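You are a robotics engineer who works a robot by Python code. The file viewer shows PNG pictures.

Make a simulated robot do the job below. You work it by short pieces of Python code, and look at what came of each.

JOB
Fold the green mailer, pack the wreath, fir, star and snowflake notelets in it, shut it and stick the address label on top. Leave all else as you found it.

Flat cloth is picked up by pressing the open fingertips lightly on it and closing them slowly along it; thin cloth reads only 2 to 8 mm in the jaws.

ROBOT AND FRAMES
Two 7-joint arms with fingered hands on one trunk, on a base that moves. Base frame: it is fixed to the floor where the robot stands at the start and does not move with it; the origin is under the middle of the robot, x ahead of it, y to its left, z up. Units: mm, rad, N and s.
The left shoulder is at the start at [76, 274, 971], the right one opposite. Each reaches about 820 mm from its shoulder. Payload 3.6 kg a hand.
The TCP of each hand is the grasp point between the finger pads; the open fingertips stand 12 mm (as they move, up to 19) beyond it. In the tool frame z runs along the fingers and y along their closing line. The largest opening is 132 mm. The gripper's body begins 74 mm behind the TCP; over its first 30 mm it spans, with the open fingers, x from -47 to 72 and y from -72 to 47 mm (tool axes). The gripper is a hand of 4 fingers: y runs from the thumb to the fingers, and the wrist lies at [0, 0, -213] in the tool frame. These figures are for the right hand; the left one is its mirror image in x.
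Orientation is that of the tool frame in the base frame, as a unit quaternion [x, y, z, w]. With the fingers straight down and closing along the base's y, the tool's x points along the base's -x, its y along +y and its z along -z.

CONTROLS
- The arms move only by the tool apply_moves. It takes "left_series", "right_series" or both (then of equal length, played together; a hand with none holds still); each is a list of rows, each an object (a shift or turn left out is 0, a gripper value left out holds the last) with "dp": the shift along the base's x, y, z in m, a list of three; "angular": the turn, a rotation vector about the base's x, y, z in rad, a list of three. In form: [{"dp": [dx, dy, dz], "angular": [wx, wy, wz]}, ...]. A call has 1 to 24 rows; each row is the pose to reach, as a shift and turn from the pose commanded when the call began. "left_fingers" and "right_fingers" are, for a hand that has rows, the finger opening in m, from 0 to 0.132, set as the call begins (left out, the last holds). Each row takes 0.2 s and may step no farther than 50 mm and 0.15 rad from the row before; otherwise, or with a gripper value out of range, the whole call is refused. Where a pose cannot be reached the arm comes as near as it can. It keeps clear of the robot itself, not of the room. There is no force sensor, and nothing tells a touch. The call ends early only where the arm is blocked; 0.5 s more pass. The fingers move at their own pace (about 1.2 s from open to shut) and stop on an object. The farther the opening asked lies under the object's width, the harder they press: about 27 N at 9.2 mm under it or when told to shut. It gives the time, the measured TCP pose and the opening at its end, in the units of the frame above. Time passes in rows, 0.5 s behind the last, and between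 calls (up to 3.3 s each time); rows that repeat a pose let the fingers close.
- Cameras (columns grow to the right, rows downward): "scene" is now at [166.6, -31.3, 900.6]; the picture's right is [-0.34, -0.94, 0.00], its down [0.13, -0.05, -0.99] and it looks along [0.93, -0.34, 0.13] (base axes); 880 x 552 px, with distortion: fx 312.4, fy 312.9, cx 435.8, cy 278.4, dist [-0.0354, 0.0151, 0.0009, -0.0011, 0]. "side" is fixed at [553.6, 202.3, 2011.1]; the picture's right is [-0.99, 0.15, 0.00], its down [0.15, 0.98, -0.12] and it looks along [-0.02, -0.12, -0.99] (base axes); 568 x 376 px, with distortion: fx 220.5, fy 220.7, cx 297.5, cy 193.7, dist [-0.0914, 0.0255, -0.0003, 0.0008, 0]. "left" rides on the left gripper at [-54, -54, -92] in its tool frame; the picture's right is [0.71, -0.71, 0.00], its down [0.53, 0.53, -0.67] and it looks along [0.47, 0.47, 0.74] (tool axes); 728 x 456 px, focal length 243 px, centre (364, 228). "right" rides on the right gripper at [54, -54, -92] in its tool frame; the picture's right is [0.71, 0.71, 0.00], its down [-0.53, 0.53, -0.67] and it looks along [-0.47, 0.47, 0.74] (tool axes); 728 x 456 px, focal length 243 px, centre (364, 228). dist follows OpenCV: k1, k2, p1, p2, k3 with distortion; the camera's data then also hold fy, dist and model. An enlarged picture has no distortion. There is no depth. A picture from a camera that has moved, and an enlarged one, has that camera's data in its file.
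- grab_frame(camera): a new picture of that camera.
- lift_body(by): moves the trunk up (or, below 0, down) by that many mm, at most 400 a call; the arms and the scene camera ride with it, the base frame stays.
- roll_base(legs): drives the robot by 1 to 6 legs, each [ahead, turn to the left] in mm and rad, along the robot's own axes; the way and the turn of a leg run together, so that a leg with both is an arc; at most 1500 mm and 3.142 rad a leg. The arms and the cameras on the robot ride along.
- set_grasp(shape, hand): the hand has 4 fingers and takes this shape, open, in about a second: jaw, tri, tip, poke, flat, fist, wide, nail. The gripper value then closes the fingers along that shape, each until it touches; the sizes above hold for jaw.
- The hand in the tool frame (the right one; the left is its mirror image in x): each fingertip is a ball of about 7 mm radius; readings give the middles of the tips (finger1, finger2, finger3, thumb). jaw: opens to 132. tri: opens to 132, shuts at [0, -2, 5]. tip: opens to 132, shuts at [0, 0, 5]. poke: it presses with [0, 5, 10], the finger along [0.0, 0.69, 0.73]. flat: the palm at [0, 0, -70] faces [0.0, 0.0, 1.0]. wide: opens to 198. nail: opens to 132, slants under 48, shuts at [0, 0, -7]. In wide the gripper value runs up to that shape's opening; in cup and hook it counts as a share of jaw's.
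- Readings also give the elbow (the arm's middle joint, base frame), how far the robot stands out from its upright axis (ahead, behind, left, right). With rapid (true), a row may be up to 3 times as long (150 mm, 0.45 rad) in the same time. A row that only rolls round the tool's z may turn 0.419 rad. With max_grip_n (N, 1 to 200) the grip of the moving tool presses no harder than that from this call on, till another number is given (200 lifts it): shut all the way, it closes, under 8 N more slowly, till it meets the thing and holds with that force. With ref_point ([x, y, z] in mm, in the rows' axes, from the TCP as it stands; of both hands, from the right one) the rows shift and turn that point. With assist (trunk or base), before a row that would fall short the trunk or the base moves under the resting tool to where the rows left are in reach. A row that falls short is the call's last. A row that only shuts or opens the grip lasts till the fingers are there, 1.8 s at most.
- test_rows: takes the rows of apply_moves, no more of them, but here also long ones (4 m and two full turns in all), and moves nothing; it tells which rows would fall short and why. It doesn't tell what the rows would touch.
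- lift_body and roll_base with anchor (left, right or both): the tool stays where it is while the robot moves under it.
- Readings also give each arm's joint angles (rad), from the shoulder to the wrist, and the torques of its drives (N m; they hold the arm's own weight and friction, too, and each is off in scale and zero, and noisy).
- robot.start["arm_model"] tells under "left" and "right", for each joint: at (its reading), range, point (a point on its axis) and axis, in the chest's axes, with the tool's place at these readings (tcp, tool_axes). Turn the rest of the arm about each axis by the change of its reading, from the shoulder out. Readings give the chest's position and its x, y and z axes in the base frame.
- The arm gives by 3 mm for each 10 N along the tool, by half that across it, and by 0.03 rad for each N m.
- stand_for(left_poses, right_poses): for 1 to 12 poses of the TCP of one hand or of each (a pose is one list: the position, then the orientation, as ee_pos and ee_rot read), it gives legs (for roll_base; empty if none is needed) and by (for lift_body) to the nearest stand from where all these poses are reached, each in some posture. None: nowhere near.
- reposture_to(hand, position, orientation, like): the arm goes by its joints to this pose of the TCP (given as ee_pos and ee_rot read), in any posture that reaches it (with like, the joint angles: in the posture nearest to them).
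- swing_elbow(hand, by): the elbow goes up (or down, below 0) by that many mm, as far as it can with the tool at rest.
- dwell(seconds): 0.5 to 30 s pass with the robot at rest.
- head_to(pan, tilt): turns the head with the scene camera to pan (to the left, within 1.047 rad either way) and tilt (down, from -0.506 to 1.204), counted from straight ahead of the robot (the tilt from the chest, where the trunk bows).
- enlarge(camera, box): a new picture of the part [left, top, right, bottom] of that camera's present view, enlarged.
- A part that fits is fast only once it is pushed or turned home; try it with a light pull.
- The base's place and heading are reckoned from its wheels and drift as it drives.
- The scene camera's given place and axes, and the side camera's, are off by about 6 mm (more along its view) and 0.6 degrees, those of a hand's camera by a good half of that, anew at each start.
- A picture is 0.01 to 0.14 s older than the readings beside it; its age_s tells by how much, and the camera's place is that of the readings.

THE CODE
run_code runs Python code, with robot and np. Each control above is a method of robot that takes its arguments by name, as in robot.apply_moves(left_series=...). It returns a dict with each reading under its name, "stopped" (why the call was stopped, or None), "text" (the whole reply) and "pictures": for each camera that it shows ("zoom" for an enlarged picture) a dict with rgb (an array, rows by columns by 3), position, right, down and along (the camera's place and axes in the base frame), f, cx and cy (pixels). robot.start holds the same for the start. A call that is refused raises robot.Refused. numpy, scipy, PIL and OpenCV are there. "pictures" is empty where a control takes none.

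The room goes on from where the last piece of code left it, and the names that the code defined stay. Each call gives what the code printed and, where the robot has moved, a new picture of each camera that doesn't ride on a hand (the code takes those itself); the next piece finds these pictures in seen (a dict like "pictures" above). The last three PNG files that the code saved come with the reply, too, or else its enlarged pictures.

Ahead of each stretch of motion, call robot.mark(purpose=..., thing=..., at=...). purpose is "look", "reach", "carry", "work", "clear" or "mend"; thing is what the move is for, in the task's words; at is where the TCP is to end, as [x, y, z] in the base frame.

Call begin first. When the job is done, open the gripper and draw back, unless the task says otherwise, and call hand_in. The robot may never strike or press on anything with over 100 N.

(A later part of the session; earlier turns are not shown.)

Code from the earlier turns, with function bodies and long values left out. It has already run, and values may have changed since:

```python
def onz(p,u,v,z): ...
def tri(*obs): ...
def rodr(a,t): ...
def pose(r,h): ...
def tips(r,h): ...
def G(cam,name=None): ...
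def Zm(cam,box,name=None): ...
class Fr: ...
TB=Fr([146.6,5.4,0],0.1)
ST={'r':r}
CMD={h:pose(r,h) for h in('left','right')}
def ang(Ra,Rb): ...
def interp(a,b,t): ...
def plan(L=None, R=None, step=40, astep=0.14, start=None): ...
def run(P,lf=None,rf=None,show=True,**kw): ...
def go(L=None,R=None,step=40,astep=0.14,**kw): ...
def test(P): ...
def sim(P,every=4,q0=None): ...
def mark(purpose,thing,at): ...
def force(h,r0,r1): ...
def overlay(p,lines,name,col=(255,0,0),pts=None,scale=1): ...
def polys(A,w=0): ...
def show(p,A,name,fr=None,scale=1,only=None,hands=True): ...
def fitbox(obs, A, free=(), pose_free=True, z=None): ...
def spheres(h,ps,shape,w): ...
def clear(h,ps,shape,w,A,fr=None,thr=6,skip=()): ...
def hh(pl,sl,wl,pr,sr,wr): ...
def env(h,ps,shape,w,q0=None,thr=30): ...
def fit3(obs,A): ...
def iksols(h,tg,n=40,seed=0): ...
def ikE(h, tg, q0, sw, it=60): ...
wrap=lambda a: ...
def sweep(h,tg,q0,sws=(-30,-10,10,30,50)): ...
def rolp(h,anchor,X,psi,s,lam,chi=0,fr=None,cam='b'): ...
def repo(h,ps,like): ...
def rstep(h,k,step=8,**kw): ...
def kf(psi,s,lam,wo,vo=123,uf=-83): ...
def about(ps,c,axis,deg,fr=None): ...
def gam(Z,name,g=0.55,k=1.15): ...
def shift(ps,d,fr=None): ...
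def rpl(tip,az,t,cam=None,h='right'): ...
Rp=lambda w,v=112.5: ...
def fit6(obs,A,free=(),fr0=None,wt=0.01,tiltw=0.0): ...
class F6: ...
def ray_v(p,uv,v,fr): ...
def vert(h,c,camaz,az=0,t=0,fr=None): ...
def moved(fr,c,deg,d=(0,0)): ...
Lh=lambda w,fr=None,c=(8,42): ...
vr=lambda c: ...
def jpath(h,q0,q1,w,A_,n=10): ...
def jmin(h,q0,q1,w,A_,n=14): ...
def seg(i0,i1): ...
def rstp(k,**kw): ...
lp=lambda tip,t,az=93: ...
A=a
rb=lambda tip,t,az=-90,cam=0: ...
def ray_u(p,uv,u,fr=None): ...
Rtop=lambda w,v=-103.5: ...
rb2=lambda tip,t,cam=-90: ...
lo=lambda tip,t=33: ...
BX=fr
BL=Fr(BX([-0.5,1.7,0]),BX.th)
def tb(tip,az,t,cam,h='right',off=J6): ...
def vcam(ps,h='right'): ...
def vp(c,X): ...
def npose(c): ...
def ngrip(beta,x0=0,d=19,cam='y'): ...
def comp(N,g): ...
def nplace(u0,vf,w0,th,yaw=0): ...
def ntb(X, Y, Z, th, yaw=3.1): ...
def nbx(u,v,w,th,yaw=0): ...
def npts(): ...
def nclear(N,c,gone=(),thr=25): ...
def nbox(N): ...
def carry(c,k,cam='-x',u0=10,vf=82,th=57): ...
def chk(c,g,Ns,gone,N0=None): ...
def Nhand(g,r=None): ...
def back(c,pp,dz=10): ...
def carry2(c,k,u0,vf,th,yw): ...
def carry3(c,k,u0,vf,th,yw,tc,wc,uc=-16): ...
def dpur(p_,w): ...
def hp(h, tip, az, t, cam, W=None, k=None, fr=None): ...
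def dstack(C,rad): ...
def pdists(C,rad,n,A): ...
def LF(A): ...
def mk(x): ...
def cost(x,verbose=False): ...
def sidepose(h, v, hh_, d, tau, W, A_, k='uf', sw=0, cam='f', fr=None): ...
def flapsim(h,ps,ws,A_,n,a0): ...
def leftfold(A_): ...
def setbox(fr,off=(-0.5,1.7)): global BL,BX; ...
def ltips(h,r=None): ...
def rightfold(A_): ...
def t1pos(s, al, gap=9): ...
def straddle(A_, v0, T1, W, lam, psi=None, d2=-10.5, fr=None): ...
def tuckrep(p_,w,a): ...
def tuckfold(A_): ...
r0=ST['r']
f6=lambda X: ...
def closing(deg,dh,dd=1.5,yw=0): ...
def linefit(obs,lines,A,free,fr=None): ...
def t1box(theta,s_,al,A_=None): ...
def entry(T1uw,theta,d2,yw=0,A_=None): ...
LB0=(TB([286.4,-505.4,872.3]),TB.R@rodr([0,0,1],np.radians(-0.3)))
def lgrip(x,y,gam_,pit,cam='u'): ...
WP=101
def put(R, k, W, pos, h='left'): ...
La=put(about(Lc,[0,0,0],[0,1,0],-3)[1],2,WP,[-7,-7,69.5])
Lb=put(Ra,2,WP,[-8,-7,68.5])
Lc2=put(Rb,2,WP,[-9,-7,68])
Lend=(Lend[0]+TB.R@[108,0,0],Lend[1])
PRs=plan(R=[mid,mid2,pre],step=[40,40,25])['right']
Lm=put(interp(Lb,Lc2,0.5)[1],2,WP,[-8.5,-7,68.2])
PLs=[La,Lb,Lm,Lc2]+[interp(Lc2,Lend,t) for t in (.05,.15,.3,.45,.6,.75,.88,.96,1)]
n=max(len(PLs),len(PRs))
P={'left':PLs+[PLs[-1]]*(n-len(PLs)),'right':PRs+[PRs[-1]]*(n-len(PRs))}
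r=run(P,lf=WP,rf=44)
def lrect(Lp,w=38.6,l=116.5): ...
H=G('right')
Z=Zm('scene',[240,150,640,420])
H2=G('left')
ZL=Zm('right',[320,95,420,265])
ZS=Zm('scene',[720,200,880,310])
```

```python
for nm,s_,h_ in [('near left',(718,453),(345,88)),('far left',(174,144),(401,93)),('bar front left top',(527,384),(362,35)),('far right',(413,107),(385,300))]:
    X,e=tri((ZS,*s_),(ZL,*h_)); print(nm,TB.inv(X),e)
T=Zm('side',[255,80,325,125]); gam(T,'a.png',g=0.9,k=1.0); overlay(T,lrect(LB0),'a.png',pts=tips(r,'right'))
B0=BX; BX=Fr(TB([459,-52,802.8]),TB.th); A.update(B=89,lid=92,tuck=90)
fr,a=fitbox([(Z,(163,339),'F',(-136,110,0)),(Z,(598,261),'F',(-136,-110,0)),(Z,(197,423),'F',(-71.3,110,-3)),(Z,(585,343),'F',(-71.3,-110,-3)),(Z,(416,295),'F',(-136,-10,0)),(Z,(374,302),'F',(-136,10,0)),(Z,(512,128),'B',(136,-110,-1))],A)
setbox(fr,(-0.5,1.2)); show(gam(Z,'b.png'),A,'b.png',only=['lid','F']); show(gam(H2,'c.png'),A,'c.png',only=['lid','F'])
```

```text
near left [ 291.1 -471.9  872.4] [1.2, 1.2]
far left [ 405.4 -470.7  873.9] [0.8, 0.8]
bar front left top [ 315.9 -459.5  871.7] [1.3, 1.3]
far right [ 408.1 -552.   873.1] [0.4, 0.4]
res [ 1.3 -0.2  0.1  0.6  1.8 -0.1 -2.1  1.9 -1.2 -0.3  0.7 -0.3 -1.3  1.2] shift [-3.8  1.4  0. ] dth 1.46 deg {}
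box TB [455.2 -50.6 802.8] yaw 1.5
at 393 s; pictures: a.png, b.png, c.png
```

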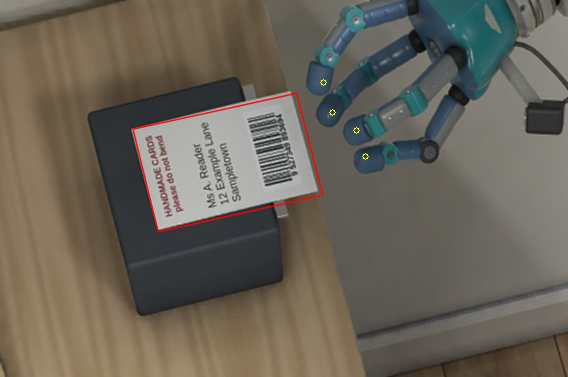

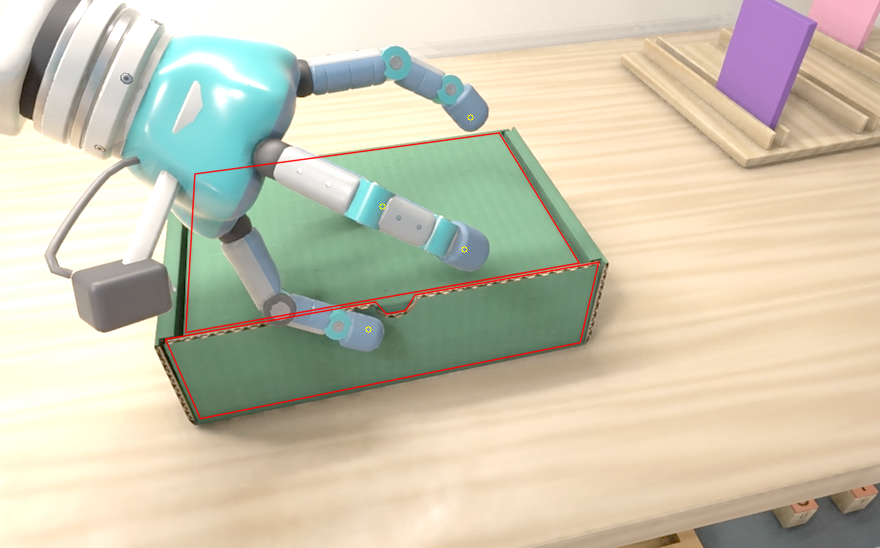

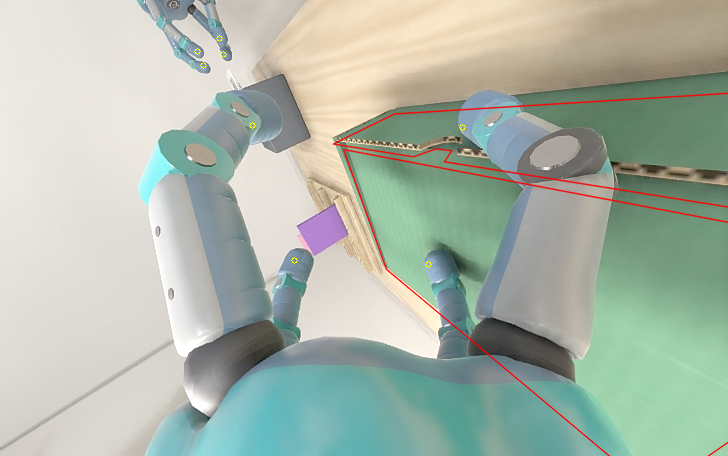

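```python
LB0=(TB([290,-509.8,872.3]),TB.R@rodr([0,0,1],np.radians(-0.4)))
g=lgrip(10.5,6,21,10,'l'); pk=comp(LB0,g); pk=(pk[0]+[0,0,-0.7],pk[1])
def lpin(u,v,w,t=40,az=90,k=None,W=0): return hp('left',[u,v,w],az,t,[-1,0,0],W,k)
LS=lpin(45,75,125,42)
l1=shift(CMD['left'],[-3,0,14]); l2=shift(CMD['left'],[-2,4,36])
PLs=plan(L=[l1,l2,LS],step=[8,22,30])['left']; PRs=plan(R=[pk],step=9)['right']; n=max(len(PLs),len(PRs)); print(len(PLs),len(PRs))
env('left',PLs,'jaw',60,thr=60); print([clear('left',p_,'jaw',max(0,101-20*i),A,thr=6) for i,p_ in enumerate(PLs)])
P={'left':PLs+[PLs[-1]]*(n-len(PLs)),'right':PRs+[PRs[-1]]*(n-len(PRs))}
mark('reach','address label',pk[0])
r=run({h:P[h][:2] for h in P},show=False)
r=run({h:P[h][2:] for h in P},lf=0)
ZL=Zm('right',[280,100,440,290]); gam(ZL,'a.png',g=0.8,k=1.0); ZS=Zm('scene',[720,200,880,310]); gam(ZS,'b.png',g=0.8,k=1.0); Z=Zm('scene',[280,190,560,380]); gam(Z,'c.png')
print(TB.inv(tips(r,'right')))
```

```text
9 5
left ik err 0.2 joint margins [1.02, 0.75, 0.0, 0.87, 1.75, 1.42, 1.32] {'card': '48@8 wrist'}
[['F:th9 1', 'lid:f311 4'], ['F:th11 5'], [], [], [], [], [], [], []]
L tcp [ 43.   80.3 129.3] err [-1.5  0.6  0.4] aerr 0.003 w 55.5 q [1.88, 0.48, -2.41, 1.48, 0.65, 0.48, 1.86] elb [ 347.4  291.1 1313.3]
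   tau [13.1, 6.35, 2.21, -4.58, 0.18, 0.16, 0.16]
R tcp [-171.3 -449.7   70.5] err [-0.2  1.2  0.8] aerr 0.003 w 44.0 q [-0.65, 0.62, 0.34, 1.74, 2.41, -0.72, -1.0] elb [-148.1 -461.8 1008.3]
   tau [-3.65, 7.69, 5.29, 2.47, 0.62, -0.07, -0.09]
t 395.7 chest [150.7, 5.2, 1208.7] stopped None
[[ 296.8 -482.4  892.1]
 [ 310.1 -520.8  892.5]
 [ 304.  -522.3  853.1]
 [ 289.3 -485.1  852.3]]
at 397 s; pictures: scene, side, a.png, b.png, c.png
```

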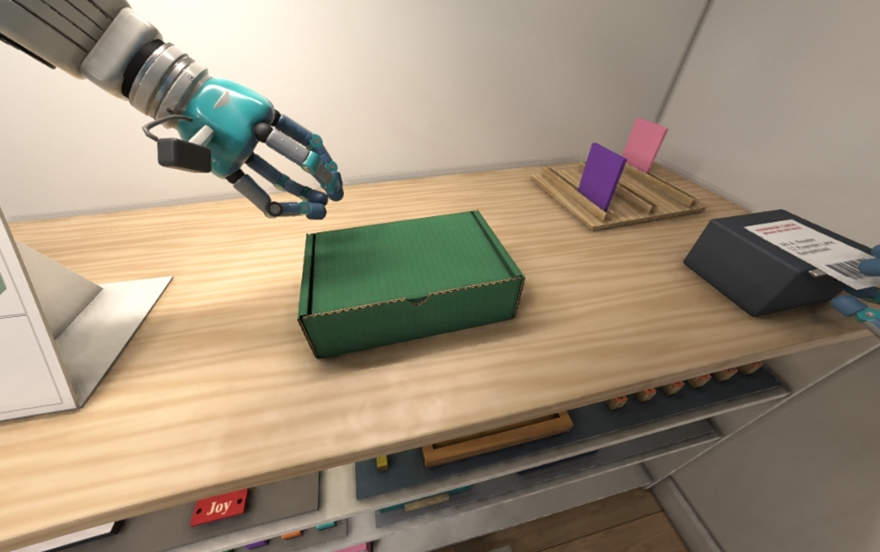

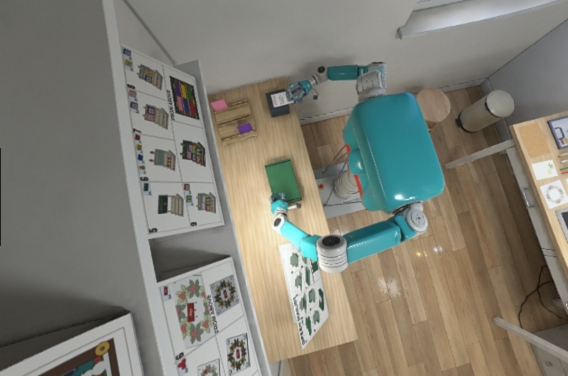

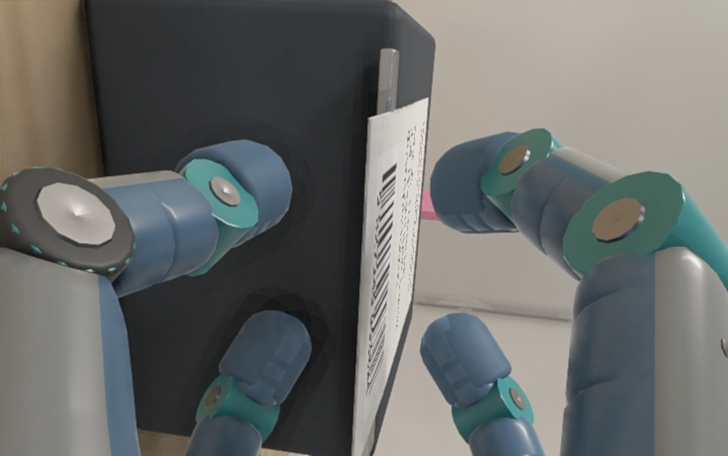

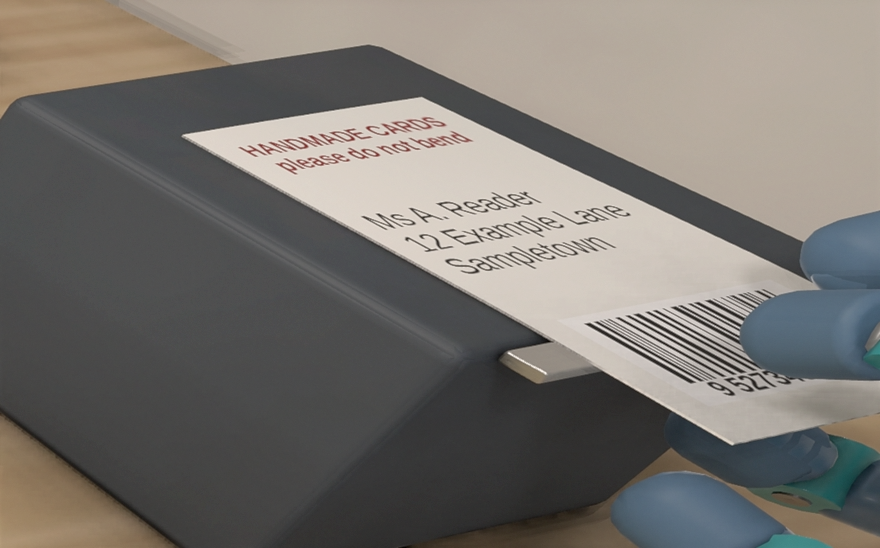

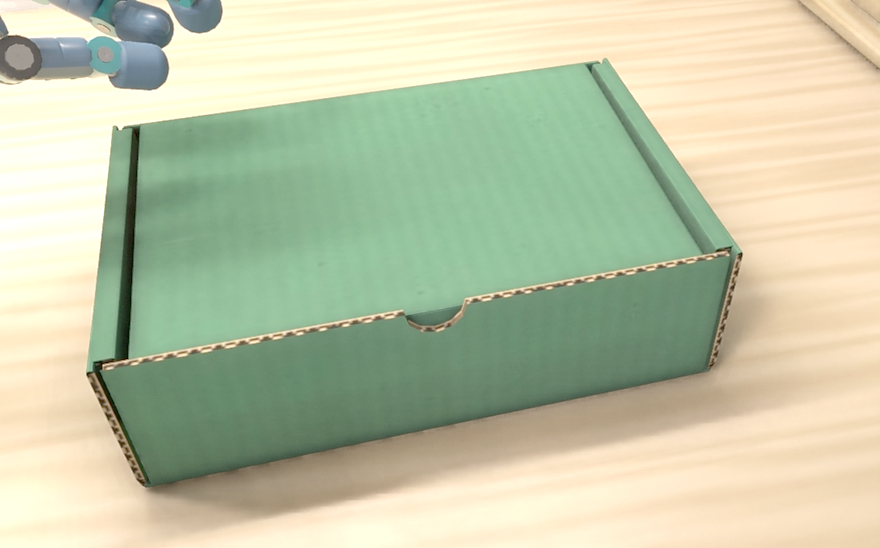

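```python
mark('reach','address label',pk[0])
r=run({'right':[pk]},rf=0,max_grip_n=16)
print(TB.inv(tips(r,'right')),r['right_fingertips'])
ZL=Zm('right',[280,100,440,290]); gam(ZL,'a.png',g=0.8,k=1.0); ZS=Zm('scene',[720,200,880,310]); gam(ZS,'b.png',g=0.8,k=1.0);
```

```text
L tcp [ 43.   80.3 129.1] err [-1.5  0.6  0.2] aerr 0.004 w 0.0 q [1.88, 0.48, -2.41, 1.48, 0.65, 0.48, 1.85] elb [ 347.4  291.1 1313.3]
   tau [12.66, 6.0, 2.05, -4.83, 0.07, 0.3, 0.23]
R tcp [-169.9 -449.3   72. ] err [1.2 1.6 2.3] aerr 0.003 w 3.0 q [-0.65, 0.62, 0.34, 1.74, 2.41, -0.72, -1.0] elb [-146.6 -458.5 1011.2]
   tau [-4.85, 6.31, 3.54, 1.1, -0.19, -0.05, -0.1]
t 399.1 chest [152.1, 6.0, 1209.6] stopped None
[[ 299.6 -497.   880.7]
 [ 305.2 -507.7  880. ]
 [ 302.1 -506.2  869.7]
 [ 299.3 -497.9  868.9]] [[8.7, 0.7, 4.0], [-0.1, 8.9, 5.5], [-5.8, -0.3, 5.0], [-0.1, -7.1, 5.4]]
at 399 s; pictures: scene, side, a.png, b.png
```

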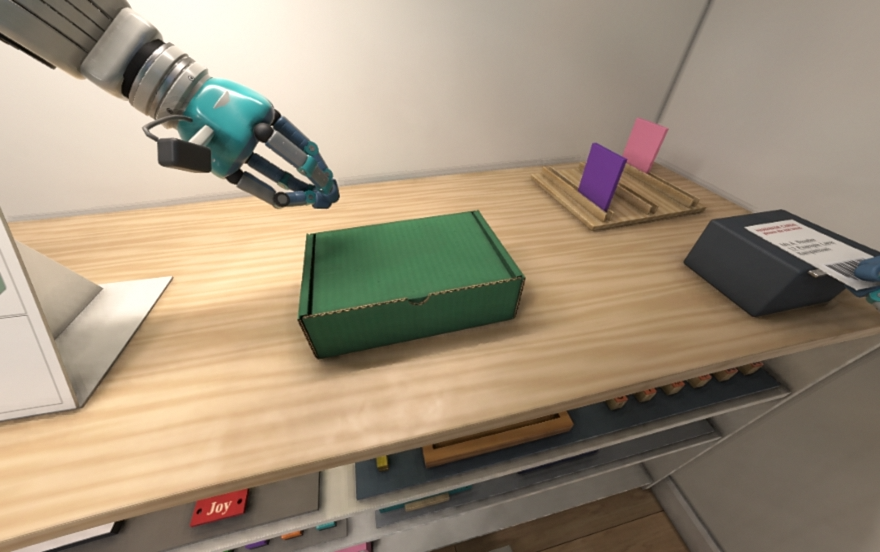

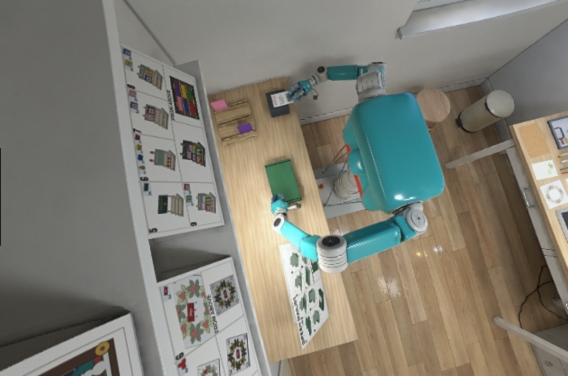

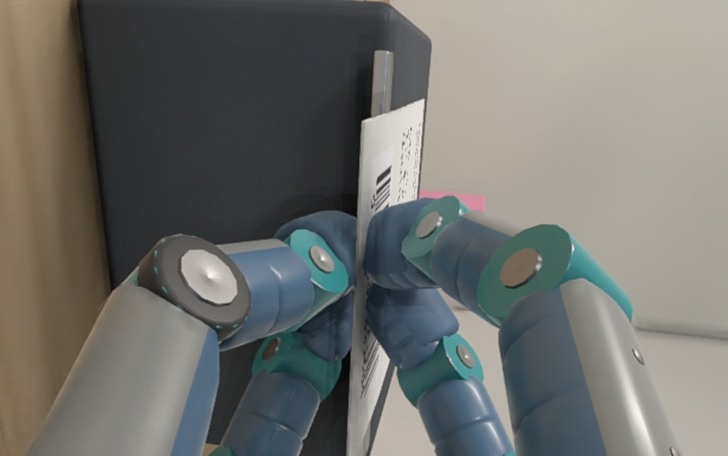

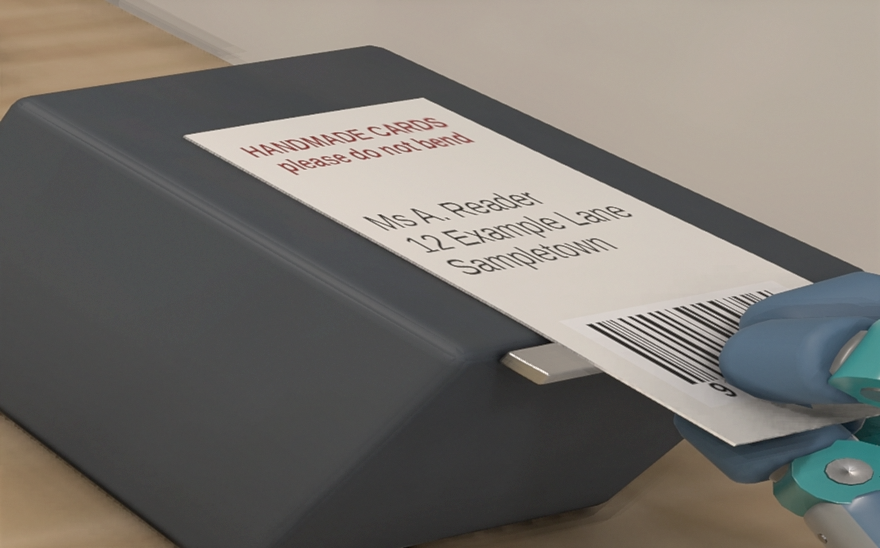

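```python
rR0=ST['r']
mark('work','address label (peel it off the dispenser)',(pk[0]+TB.R@[-30,0,30]))
r=run({'right':[shift(pk,d,TB) for d in ([-2,0,3],[-5,0,6],[-8,0,9])]})
print(TB.inv(tips(r,'right')),r['right_fingertips'],force('right',rR0,r))
ZL=Zm('right',[280,60,440,290]); gam(ZL,'a.png',g=0.8,k=1.0); ZS=Zm('scene',[680,190,880,330]); gam(ZS,'b.png',g=0.8,k=1.0);
```

```text
L tcp [ 43.1  80.  129. ] err [-1.4  0.3  0.1] aerr 0.004 w 0.0 q [1.87, 0.48, -2.41, 1.48, 0.65, 0.48, 1.85] elb [ 348.7  288.  1312.7]
   tau [13.04, 6.43, 2.05, -5.03, 0.1, 0.32, 0.24]
R tcp [-178.1 -450.1   78.3] err [ 1.   0.6 -0.4] aerr 0.005 w 2.6 q [-0.68, 0.63, 0.35, 1.76, 2.43, -0.72, -1.01] elb [-155.2 -459.3 1020.3]
   tau [-3.61, 7.28, 5.58, 2.7, 0.7, -0.1, -0.07]
t 400.2 chest [152.9, 5.4, 1213.2] stopped None
[[ 290.4 -498.9  884.8]
 [ 294.5 -507.3  884.2]
 [ 294.  -507.2  876. ]
 [ 291.4 -499.2  875.9]] [[6.7, -0.6, 3.0], [-0.2, 5.7, 4.0], [-5.8, -0.3, 5.0], [0.1, -6.3, 5.4]] [ 0.4  1.2 -6.2]
at 400 s; pictures: scene, side, a.png, b.png
```

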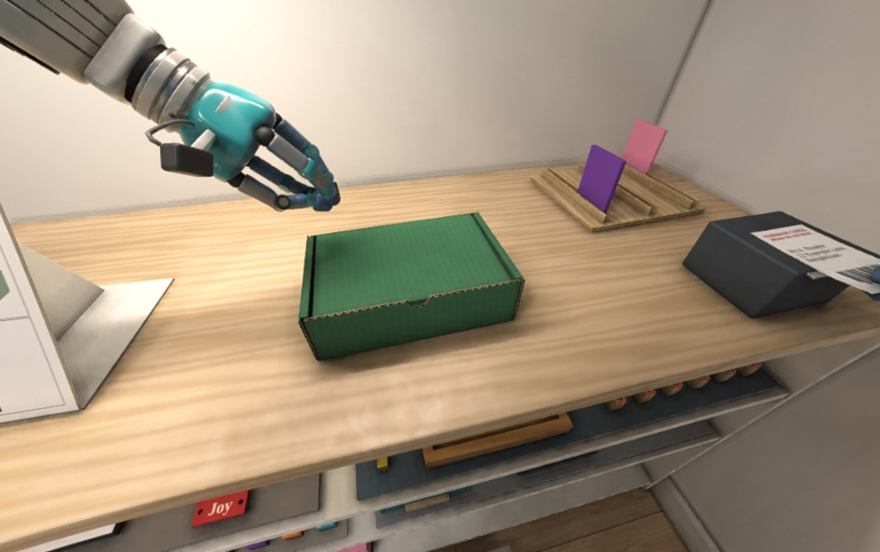

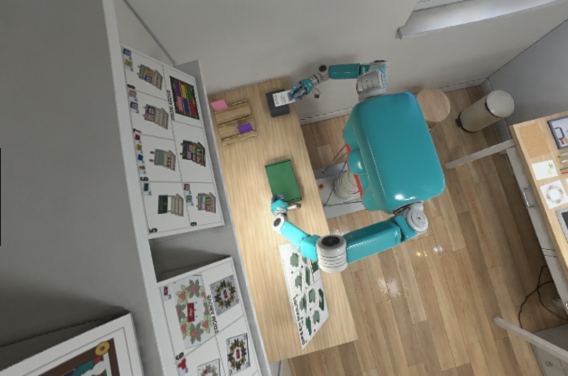

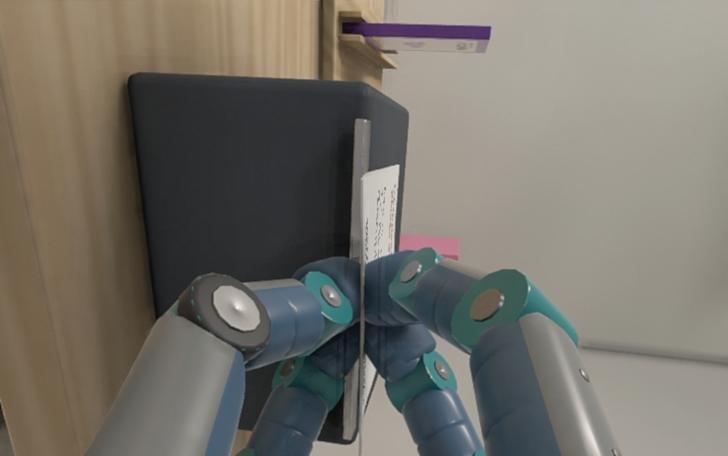

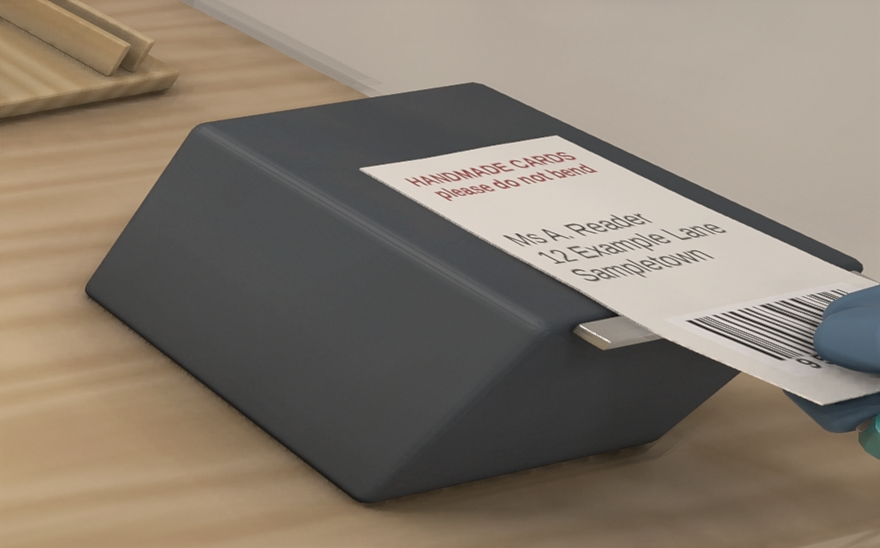

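```python
UP=shift(pk,[-28,12,70],TB)
mark('work','address label (peel it off the dispenser)',UP[0])
r=go(R=[shift(pk,[-20,0,36],TB),UP],step=[10,14])
print(r['right_fingertips'],force('right',rR0,r))
ZL=G('right'); gam(ZL,'a.png',g=0.8,k=1.0); ZS=Zm('scene',[640,110,880,330]); gam(ZS,'b.png',g=0.8,k=1.0); T=Zm('side',[255,70,335,125]); gam(T,'c.png',g=0.9,k=1.0);
```

```text
L tcp [ 42.8  79.9 129. ] err [-1.7  0.3  0.1] aerr 0.004 w 0.0 q [1.87, 0.48, -2.41, 1.48, 0.65, 0.48, 1.85] elb [ 348.7  288.  1312.7]
   tau [13.25, 6.75, 1.87, -4.65, 0.12, 0.3, 0.27]
R tcp [-196.9 -438.1  139.7] err [ 1.8  0.1 -0. ] aerr 0.004 w 2.3 q [-0.83, 0.64, 0.47, 1.99, 2.39, -0.67, -0.85] elb [-184.3 -457.7 1052.2]
   tau [-5.01, 6.15, 5.72, 2.59, 0.47, -0.06, -0.05]
t 401.9 chest [152.4, 5.4, 1213.1] stopped None
[[6.7, -0.6, 3.0], [0.8, 6.7, 4.1], [-5.8, -0.3, 5.0], [0.1, -6.3, 5.4]] [ 4.3  1.3 -6.6]
at 402 s; pictures: scene, side, a.png, b.png, c.png
```

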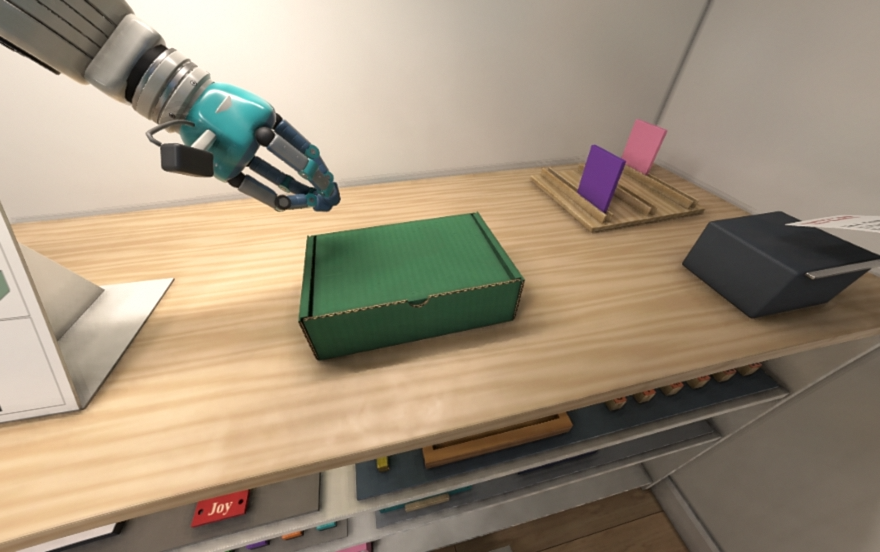

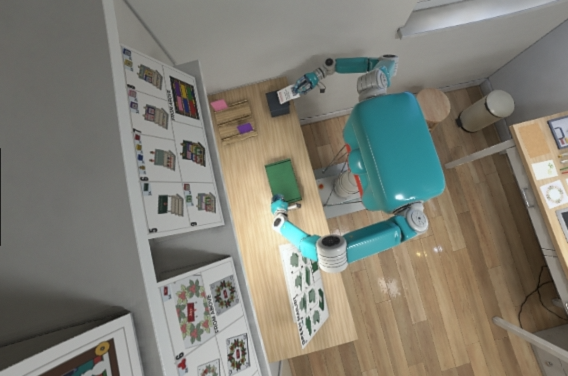

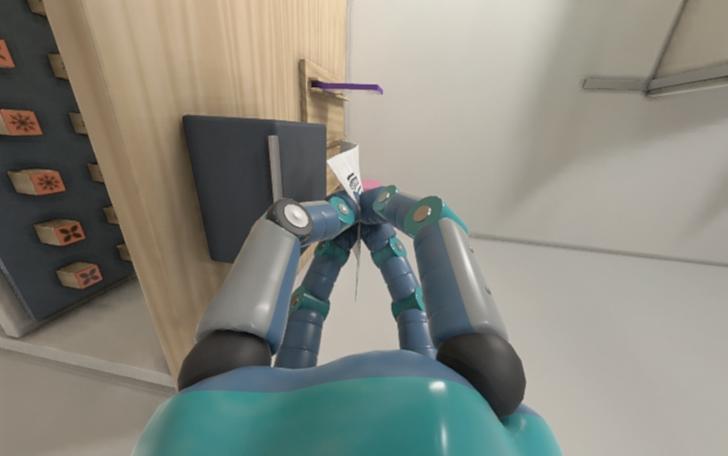

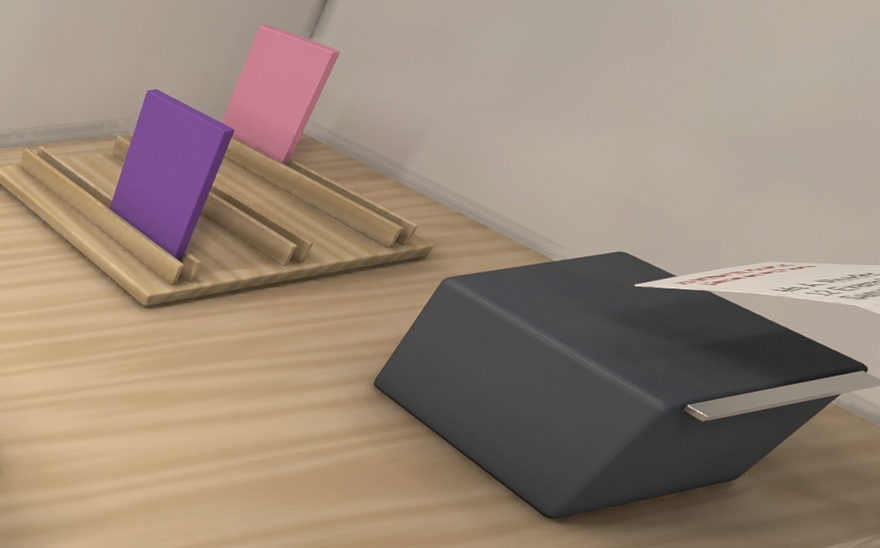

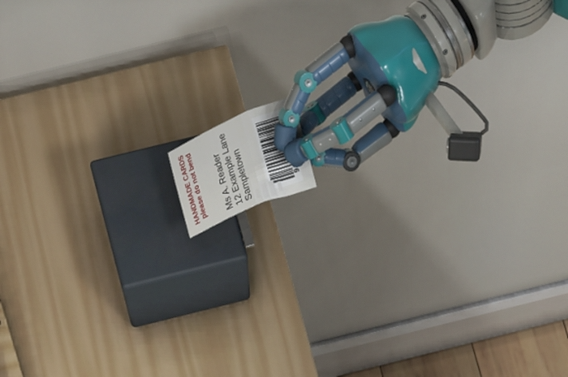

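```python
FL,e1=tri((ZS,635,285),(T,189,236)); FRr,e2=tri((ZS,793,263),(T,167,153)); print(TB.inv(FL),e1,TB.inv(FRr),e2)
M_,e=tri((ZS,790,294),(T,228,218)); print('kink',TB.inv(M_),e)
print('near',TB.inv(onz(T,316,185,944)),TB.inv(onz(T,268,202,937)), 'grip',TB.inv(tips(r,'right').mean(0)))
ZH=Zm('right',[290,110,430,320]); gam(ZH,'a.png',g=0.8,k=1.0)
```

```text
[ 366.9 -460.   906.2] [0.7, 0.7] [ 364.5 -535.6  908.9] [3.0, 3.0]
kink [ 329.9 -459.4  925.2] [3.8, 3.8]
near [ 260.3 -456.4  944. ] [ 300.  -455.8  937. ] grip [ 273.5 -491.7  942. ]
at 402 s; pictures: a.png
```

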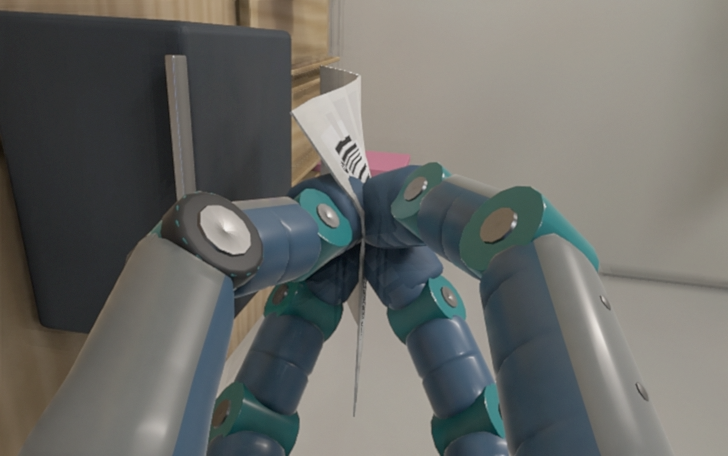

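```python
pR,RR=CMD['right']; Fm=(FL+FRr)/2; Ft=RR.T@(Fm-pose(r,'right')[0]); print('far edge in tool',Ft)
Rh=rodr([0,0,1],np.radians(3.4))@RR
HOV=(BL([59,0,64.5+24])-Rh@Ft,Rh); print(BL.inv(HOV[0]),TB.inv(HOV[0]+Rh@[0,0,-213]))
mid=(TB([375,-300,940]),rodr([0,0,1],np.radians(6))@RR); mid2=(HOV[0]+TB.R@[0,-70,8],Rh)
P=plan(R=[mid,mid2,HOV],step=[36,36,24]); print(len(P['right'])); env('right',P['right'],'jaw',0,thr=50); sim(P,every=3); test(P)
print([hh(CMD['left'],'jaw',0,p_,'jaw',0) for p_ in P['right'][-2:]])
```

```text
far edge in tool [-40.2  13.2  93.2]
[-37.2   1.  123.5] [ 225.8 -134.7  963.3]
16
right ik err 0.1 joint margins [0.35, 0.89, 1.51, 0.22, 0.42, 1.12, 1.83] {'disp': '47@2 f37', 'label': '40@1 f35'}
r 0 tcp [ 283.1 -466.   942.1] e 0.0 [-0.81, 0.65, 0.4, 2.04, 2.34, -0.59, -0.83] elb [-180.6 -458.5 1046.9] wr [  88.  -542.8  979.2]
r 3 tcp [ 329.  -383.   941.1] e 0.0 [-0.7, 0.76, 0.13, 2.18, 2.19, -0.28, -0.71] elb [-144.2 -487.3 1041.8] wr [ 137.6 -468.5  978.1]
r 6 tcp [ 375. -300.  940.] e 0.1 [-0.38, 1.04, -0.34, 2.25, 2.14, 0.18, -0.6] elb [ -46.2 -545.  1056.8] wr [ 187.5 -393.9  977.1]
r 9 tcp [ 396.2 -209.7  937.1] e 0.1 [-0.01, 0.99, -0.79, 2.29, 2.36, 0.57, -0.88] elb [  42.3 -532.2 1024.9] wr [ 206.7 -299.4  974.2]
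r 12 tcp [ 417.4 -119.4  934.3] e 0.0 [0.19, 0.71, -0.97, 2.21, 2.44, 0.8, -1.1] elb [  99.6 -465.2  969.5] wr [ 225.9 -204.7  971.3]
r 15 tcp [417.4 -49.4 926.3] e 0.0 [0.25, 0.49, -1.06, 2.09, 2.4, 0.88, -1.17] elb [ 119.  -402.7  939. ] wr [ 225.9 -134.7  963.3]
every row is in reach
right fingertips at the last pose, as now bent (base frame): [[568.0, 4.0, 931.0], [574.0, -4.0, 930.0], [573.0, -3.0, 921.0], [569.0, 4.0, 921.0]]
['f19-f111 96', 'f19-f111 79']
at 402 s; pictures: scene, side
```

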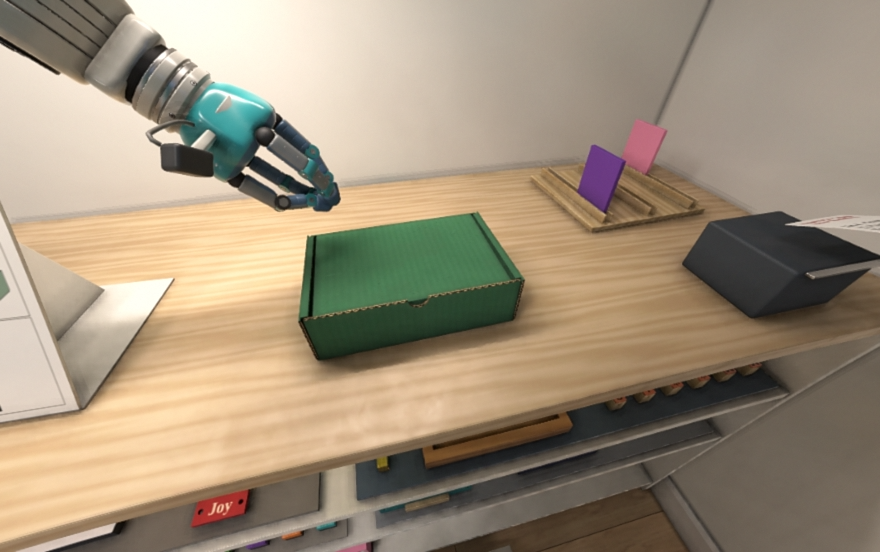

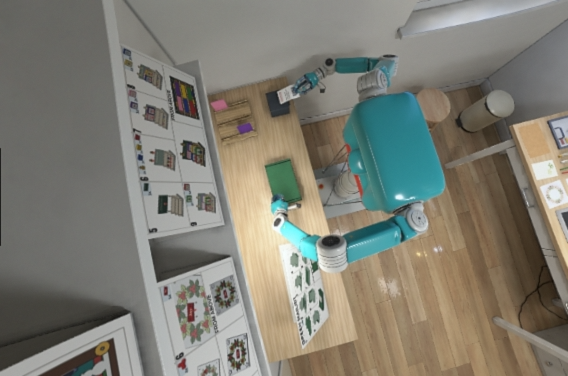

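```python
mark('carry','address label',shift(HOV,[-10,0,-38])[0])
r=run(P)
Z=Zm('scene',[280,170,580,380]); gam(Z,'a.png',g=0.75,k=1.05); H=G('left'); gam(H,'b.png',g=0.8,k=1.0); T=Zm('side',[250,150,330,215]); gam(T,'c.png',g=0.8,k=1.05);
```

```text
L tcp [ 43.1  80.  129.2] err [-1.4  0.3  0.3] aerr 0.004 w 0.0 q [1.87, 0.48, -2.41, 1.48, 0.65, 0.48, 1.85] elb [ 348.7  288.  1312.7]
   tau [12.69, 6.04, 1.86, -4.92, 0.11, 0.28, 0.22]
R tcp [-36.    2.3 124.8] err [1.7 0.1 1.3] aerr 0.005 w 1.7 q [0.23, 0.47, -1.04, 2.1, 2.4, 0.88, -1.2] elb [ 113.4 -397.9  932.6]
   tau [6.74, 0.94, 3.13, 3.63, -0.52, -0.18, -0.1]
t 405.6 chest [152.6, 5.3, 1212.9] stopped None
at 406 s; pictures: scene, side, a.png, b.png, c.png
```

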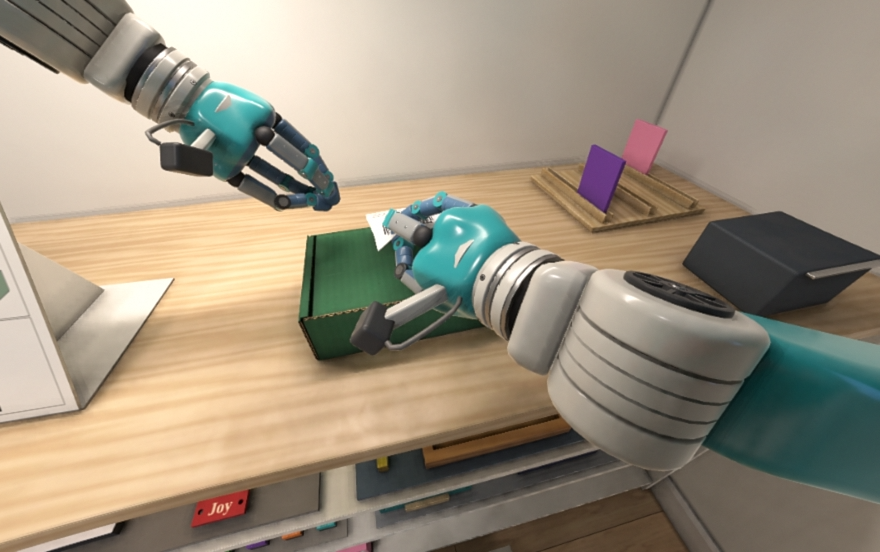

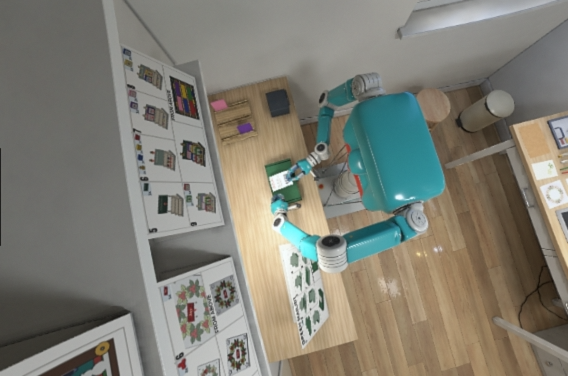

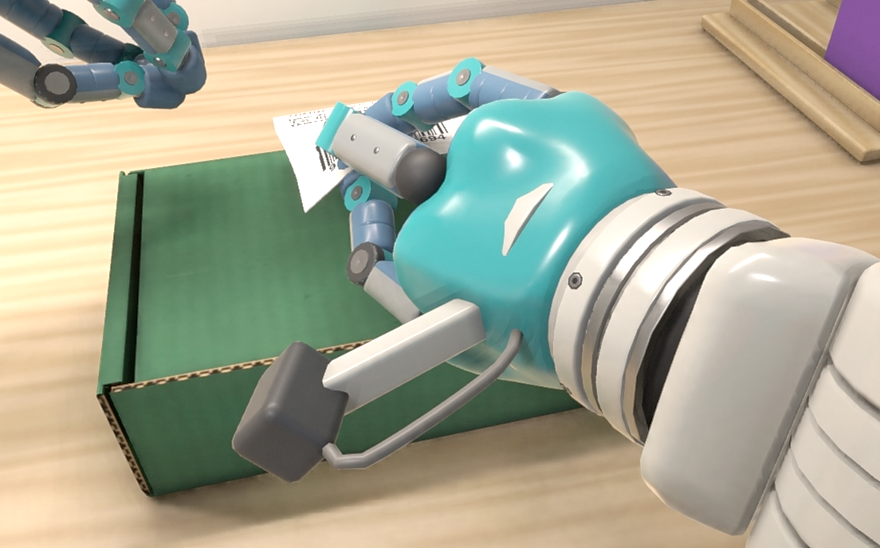

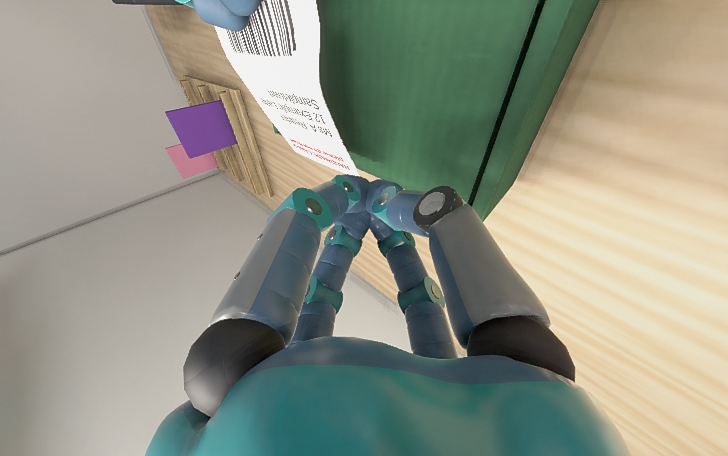

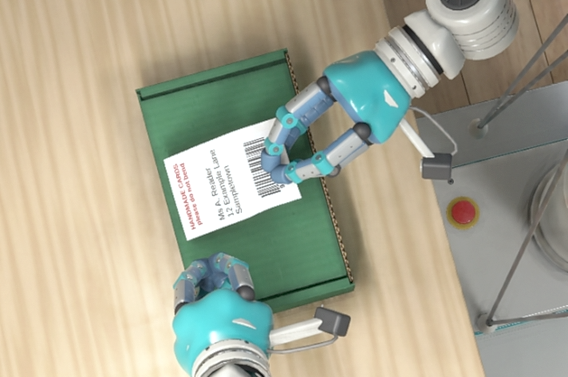

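```python
X,e=tri((T,164,159),(H,293,152)); print('far right',BX.inv(X),e); zf=X[2]
for nm,uv,z in [('far left',(187,240),zf),('near left',(302,198),920),('lid back right',(141,102),868),('lid front right',(285,60),864),('wall front left outer',(353,290),867),('wall front right outer',(286,48),867),('back wall right outer',(137,91),867)]:
    print(nm,BX.inv(onz(T,*uv,z)))
X,e=tri((T,302,198),(Z,305,211)); print('near left',BX.inv(X),e); print('tips',BX.inv(tips(r,'right').mean(0)))
overlay(T,[BX(polys(A,w=-3)['lid'])],'a.png',pts=np.vstack([tips(r,'right'),tips(r,'left')]),scale=1.6)
```

```text
far right [ 60.4 -38.1  89.6] [0.4, 0.4]
far left [58.8 37.8 89.6]
near left [-48.9  33.2 117.2]
lid back right [  68.7 -100.8   65.2]
lid front right [ -69.3 -104.5   61.2]
wall front left outer [-72.2 118.2  64.2]
wall front right outer [ -73.1 -114.4   64.2]
back wall right outer [  69.8 -112.    64.2]
near left [-49.   31.7 111.7] [0.6, 0.6]
tips [-32.1   4.3 124.1]
at 406 s; pictures: a.png
```

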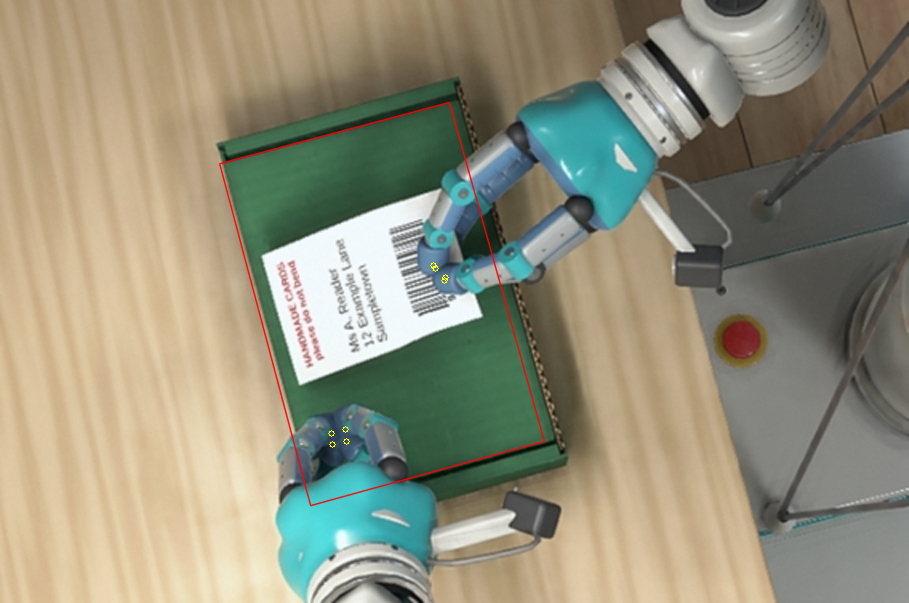

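```python
Rc=rodr([0,0,1],np.radians(-1.4))@CMD['right'][1]; eo=np.array([1.5,0.1,1.2])
def rlay(u,v,w,pit):     # tips' centre at (u,v,w) in the measured box frame
    R=rodr(BX.R@[0,1,0],np.radians(pit))@Rc; return BX(np.array([u,v,w])-eo)-R@[0,0,4.5],R
LAY=[rlay(-34,6,116,0),rlay(-34,6.4,106,0),rlay(-34.2,6.4,99,1),rlay(-36.5,6.4,93,5),rlay(-38.3,6.4,88,10),rlay(-39.3,6.4,84,15)]
A.update(lid=92.5)
for p_ in LAY: print(clear('right',p_,'jaw',0,A,thr=14),TB.inv(p_[0]+p_[1]@[0,0,-213]))
test({'right':LAY}); sim({'right':LAY},every=5)
PIN=lpin(44,0,64.3+9+2.5,30)
C,rad=spheres('left',PIN,'jaw',0); print(BL.inv(C[[11,23,35,47]]),clear('left',PIN,'jaw',0,A,thr=14),hh(PIN,'jaw',0,LAY[-1],'jaw',0))
PL=plan(L=[lpin(44,4,100,30),PIN],step=[25,8]); test(PL); sim(PL)
```

```text
[] [ 221.8 -127.9  955.4]
[] [ 221.8 -127.5  945.4]
['F:f35 10', 'lid:f35 12', 'tuck:f35 13'] [ 222.3 -127.5  941.8]
['F:f35 6', 'lid:f35 9', 'tuck:f35 10'] [ 223.4 -127.4  949.6]
['F:f35 4', 'lid:f36 7', 'tuck:f36 8'] [ 227.1 -127.3  961.5]
['F:f35 3', 'lid:f37 4', 'tuck:f36 6'] [ 233.1 -127.2  973.8]
every row is in reach
right fingertips at the last pose, as now bent (base frame): [[562.0, 6.0, 891.0], [567.0, -2.0, 889.0], [564.0, -2.0, 881.0], [561.0, 5.0, 882.0]]
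r 0 tcp [415.5 -47.3 918.4] e 0.0 [0.21, 0.45, -1.04, 2.07, 2.36, 0.87, -1.18] elb [ 106.1 -392.1  930.6] wr [ 222.  -127.9  955.4]
r 5 tcp [410.5 -47.  887.4] e 0.0 [0.27, 0.46, -1.04, 2.1, 2.71, 1.01, -1.27] elb [ 125.6 -393.5  937.1] wr [ 233.2 -127.2  973.8]
[[39.3 -4.  78.1]
 [48.7 -4.  78.1]
 [48.7  4.  73.5]
 [39.3  4.  73.5]] ['B:f39 13', 'lid:f311 2'] cam-f15 39
every row is in reach
left fingertips at the last pose, as now bent (base frame): [[644.0, 2.0, 880.0], [652.0, 4.0, 880.0], [651.0, 11.0, 876.0], [644.0, 10.0, 877.0]]
l 0 tcp [497.9  12.3 925.6] e 0.0 [1.89, 0.39, -2.44, 1.43, 0.66, 0.47, 1.92] elb [ 347.7  260.7 1312.8] wr [ 494.4  146.2 1091. ]
l 4 tcp [498.5 -42.7 901.3] e 0.1 [1.96, 0.09, -2.57, 1.24, 0.66, 0.5, 2.18] elb [ 332.9  170.7 1299.7] wr [ 495.7   63.8 1085.6]
l 7 tcp [498.6 -45.6 883.1] e 0.1 [1.91, 0.07, -2.57, 1.2, 0.64, 0.49, 2.18] elb [ 335.3  169.1 1282.7] wr [ 495.7   60.8 1067.5]
at 406 s; pictures: scene, side
```

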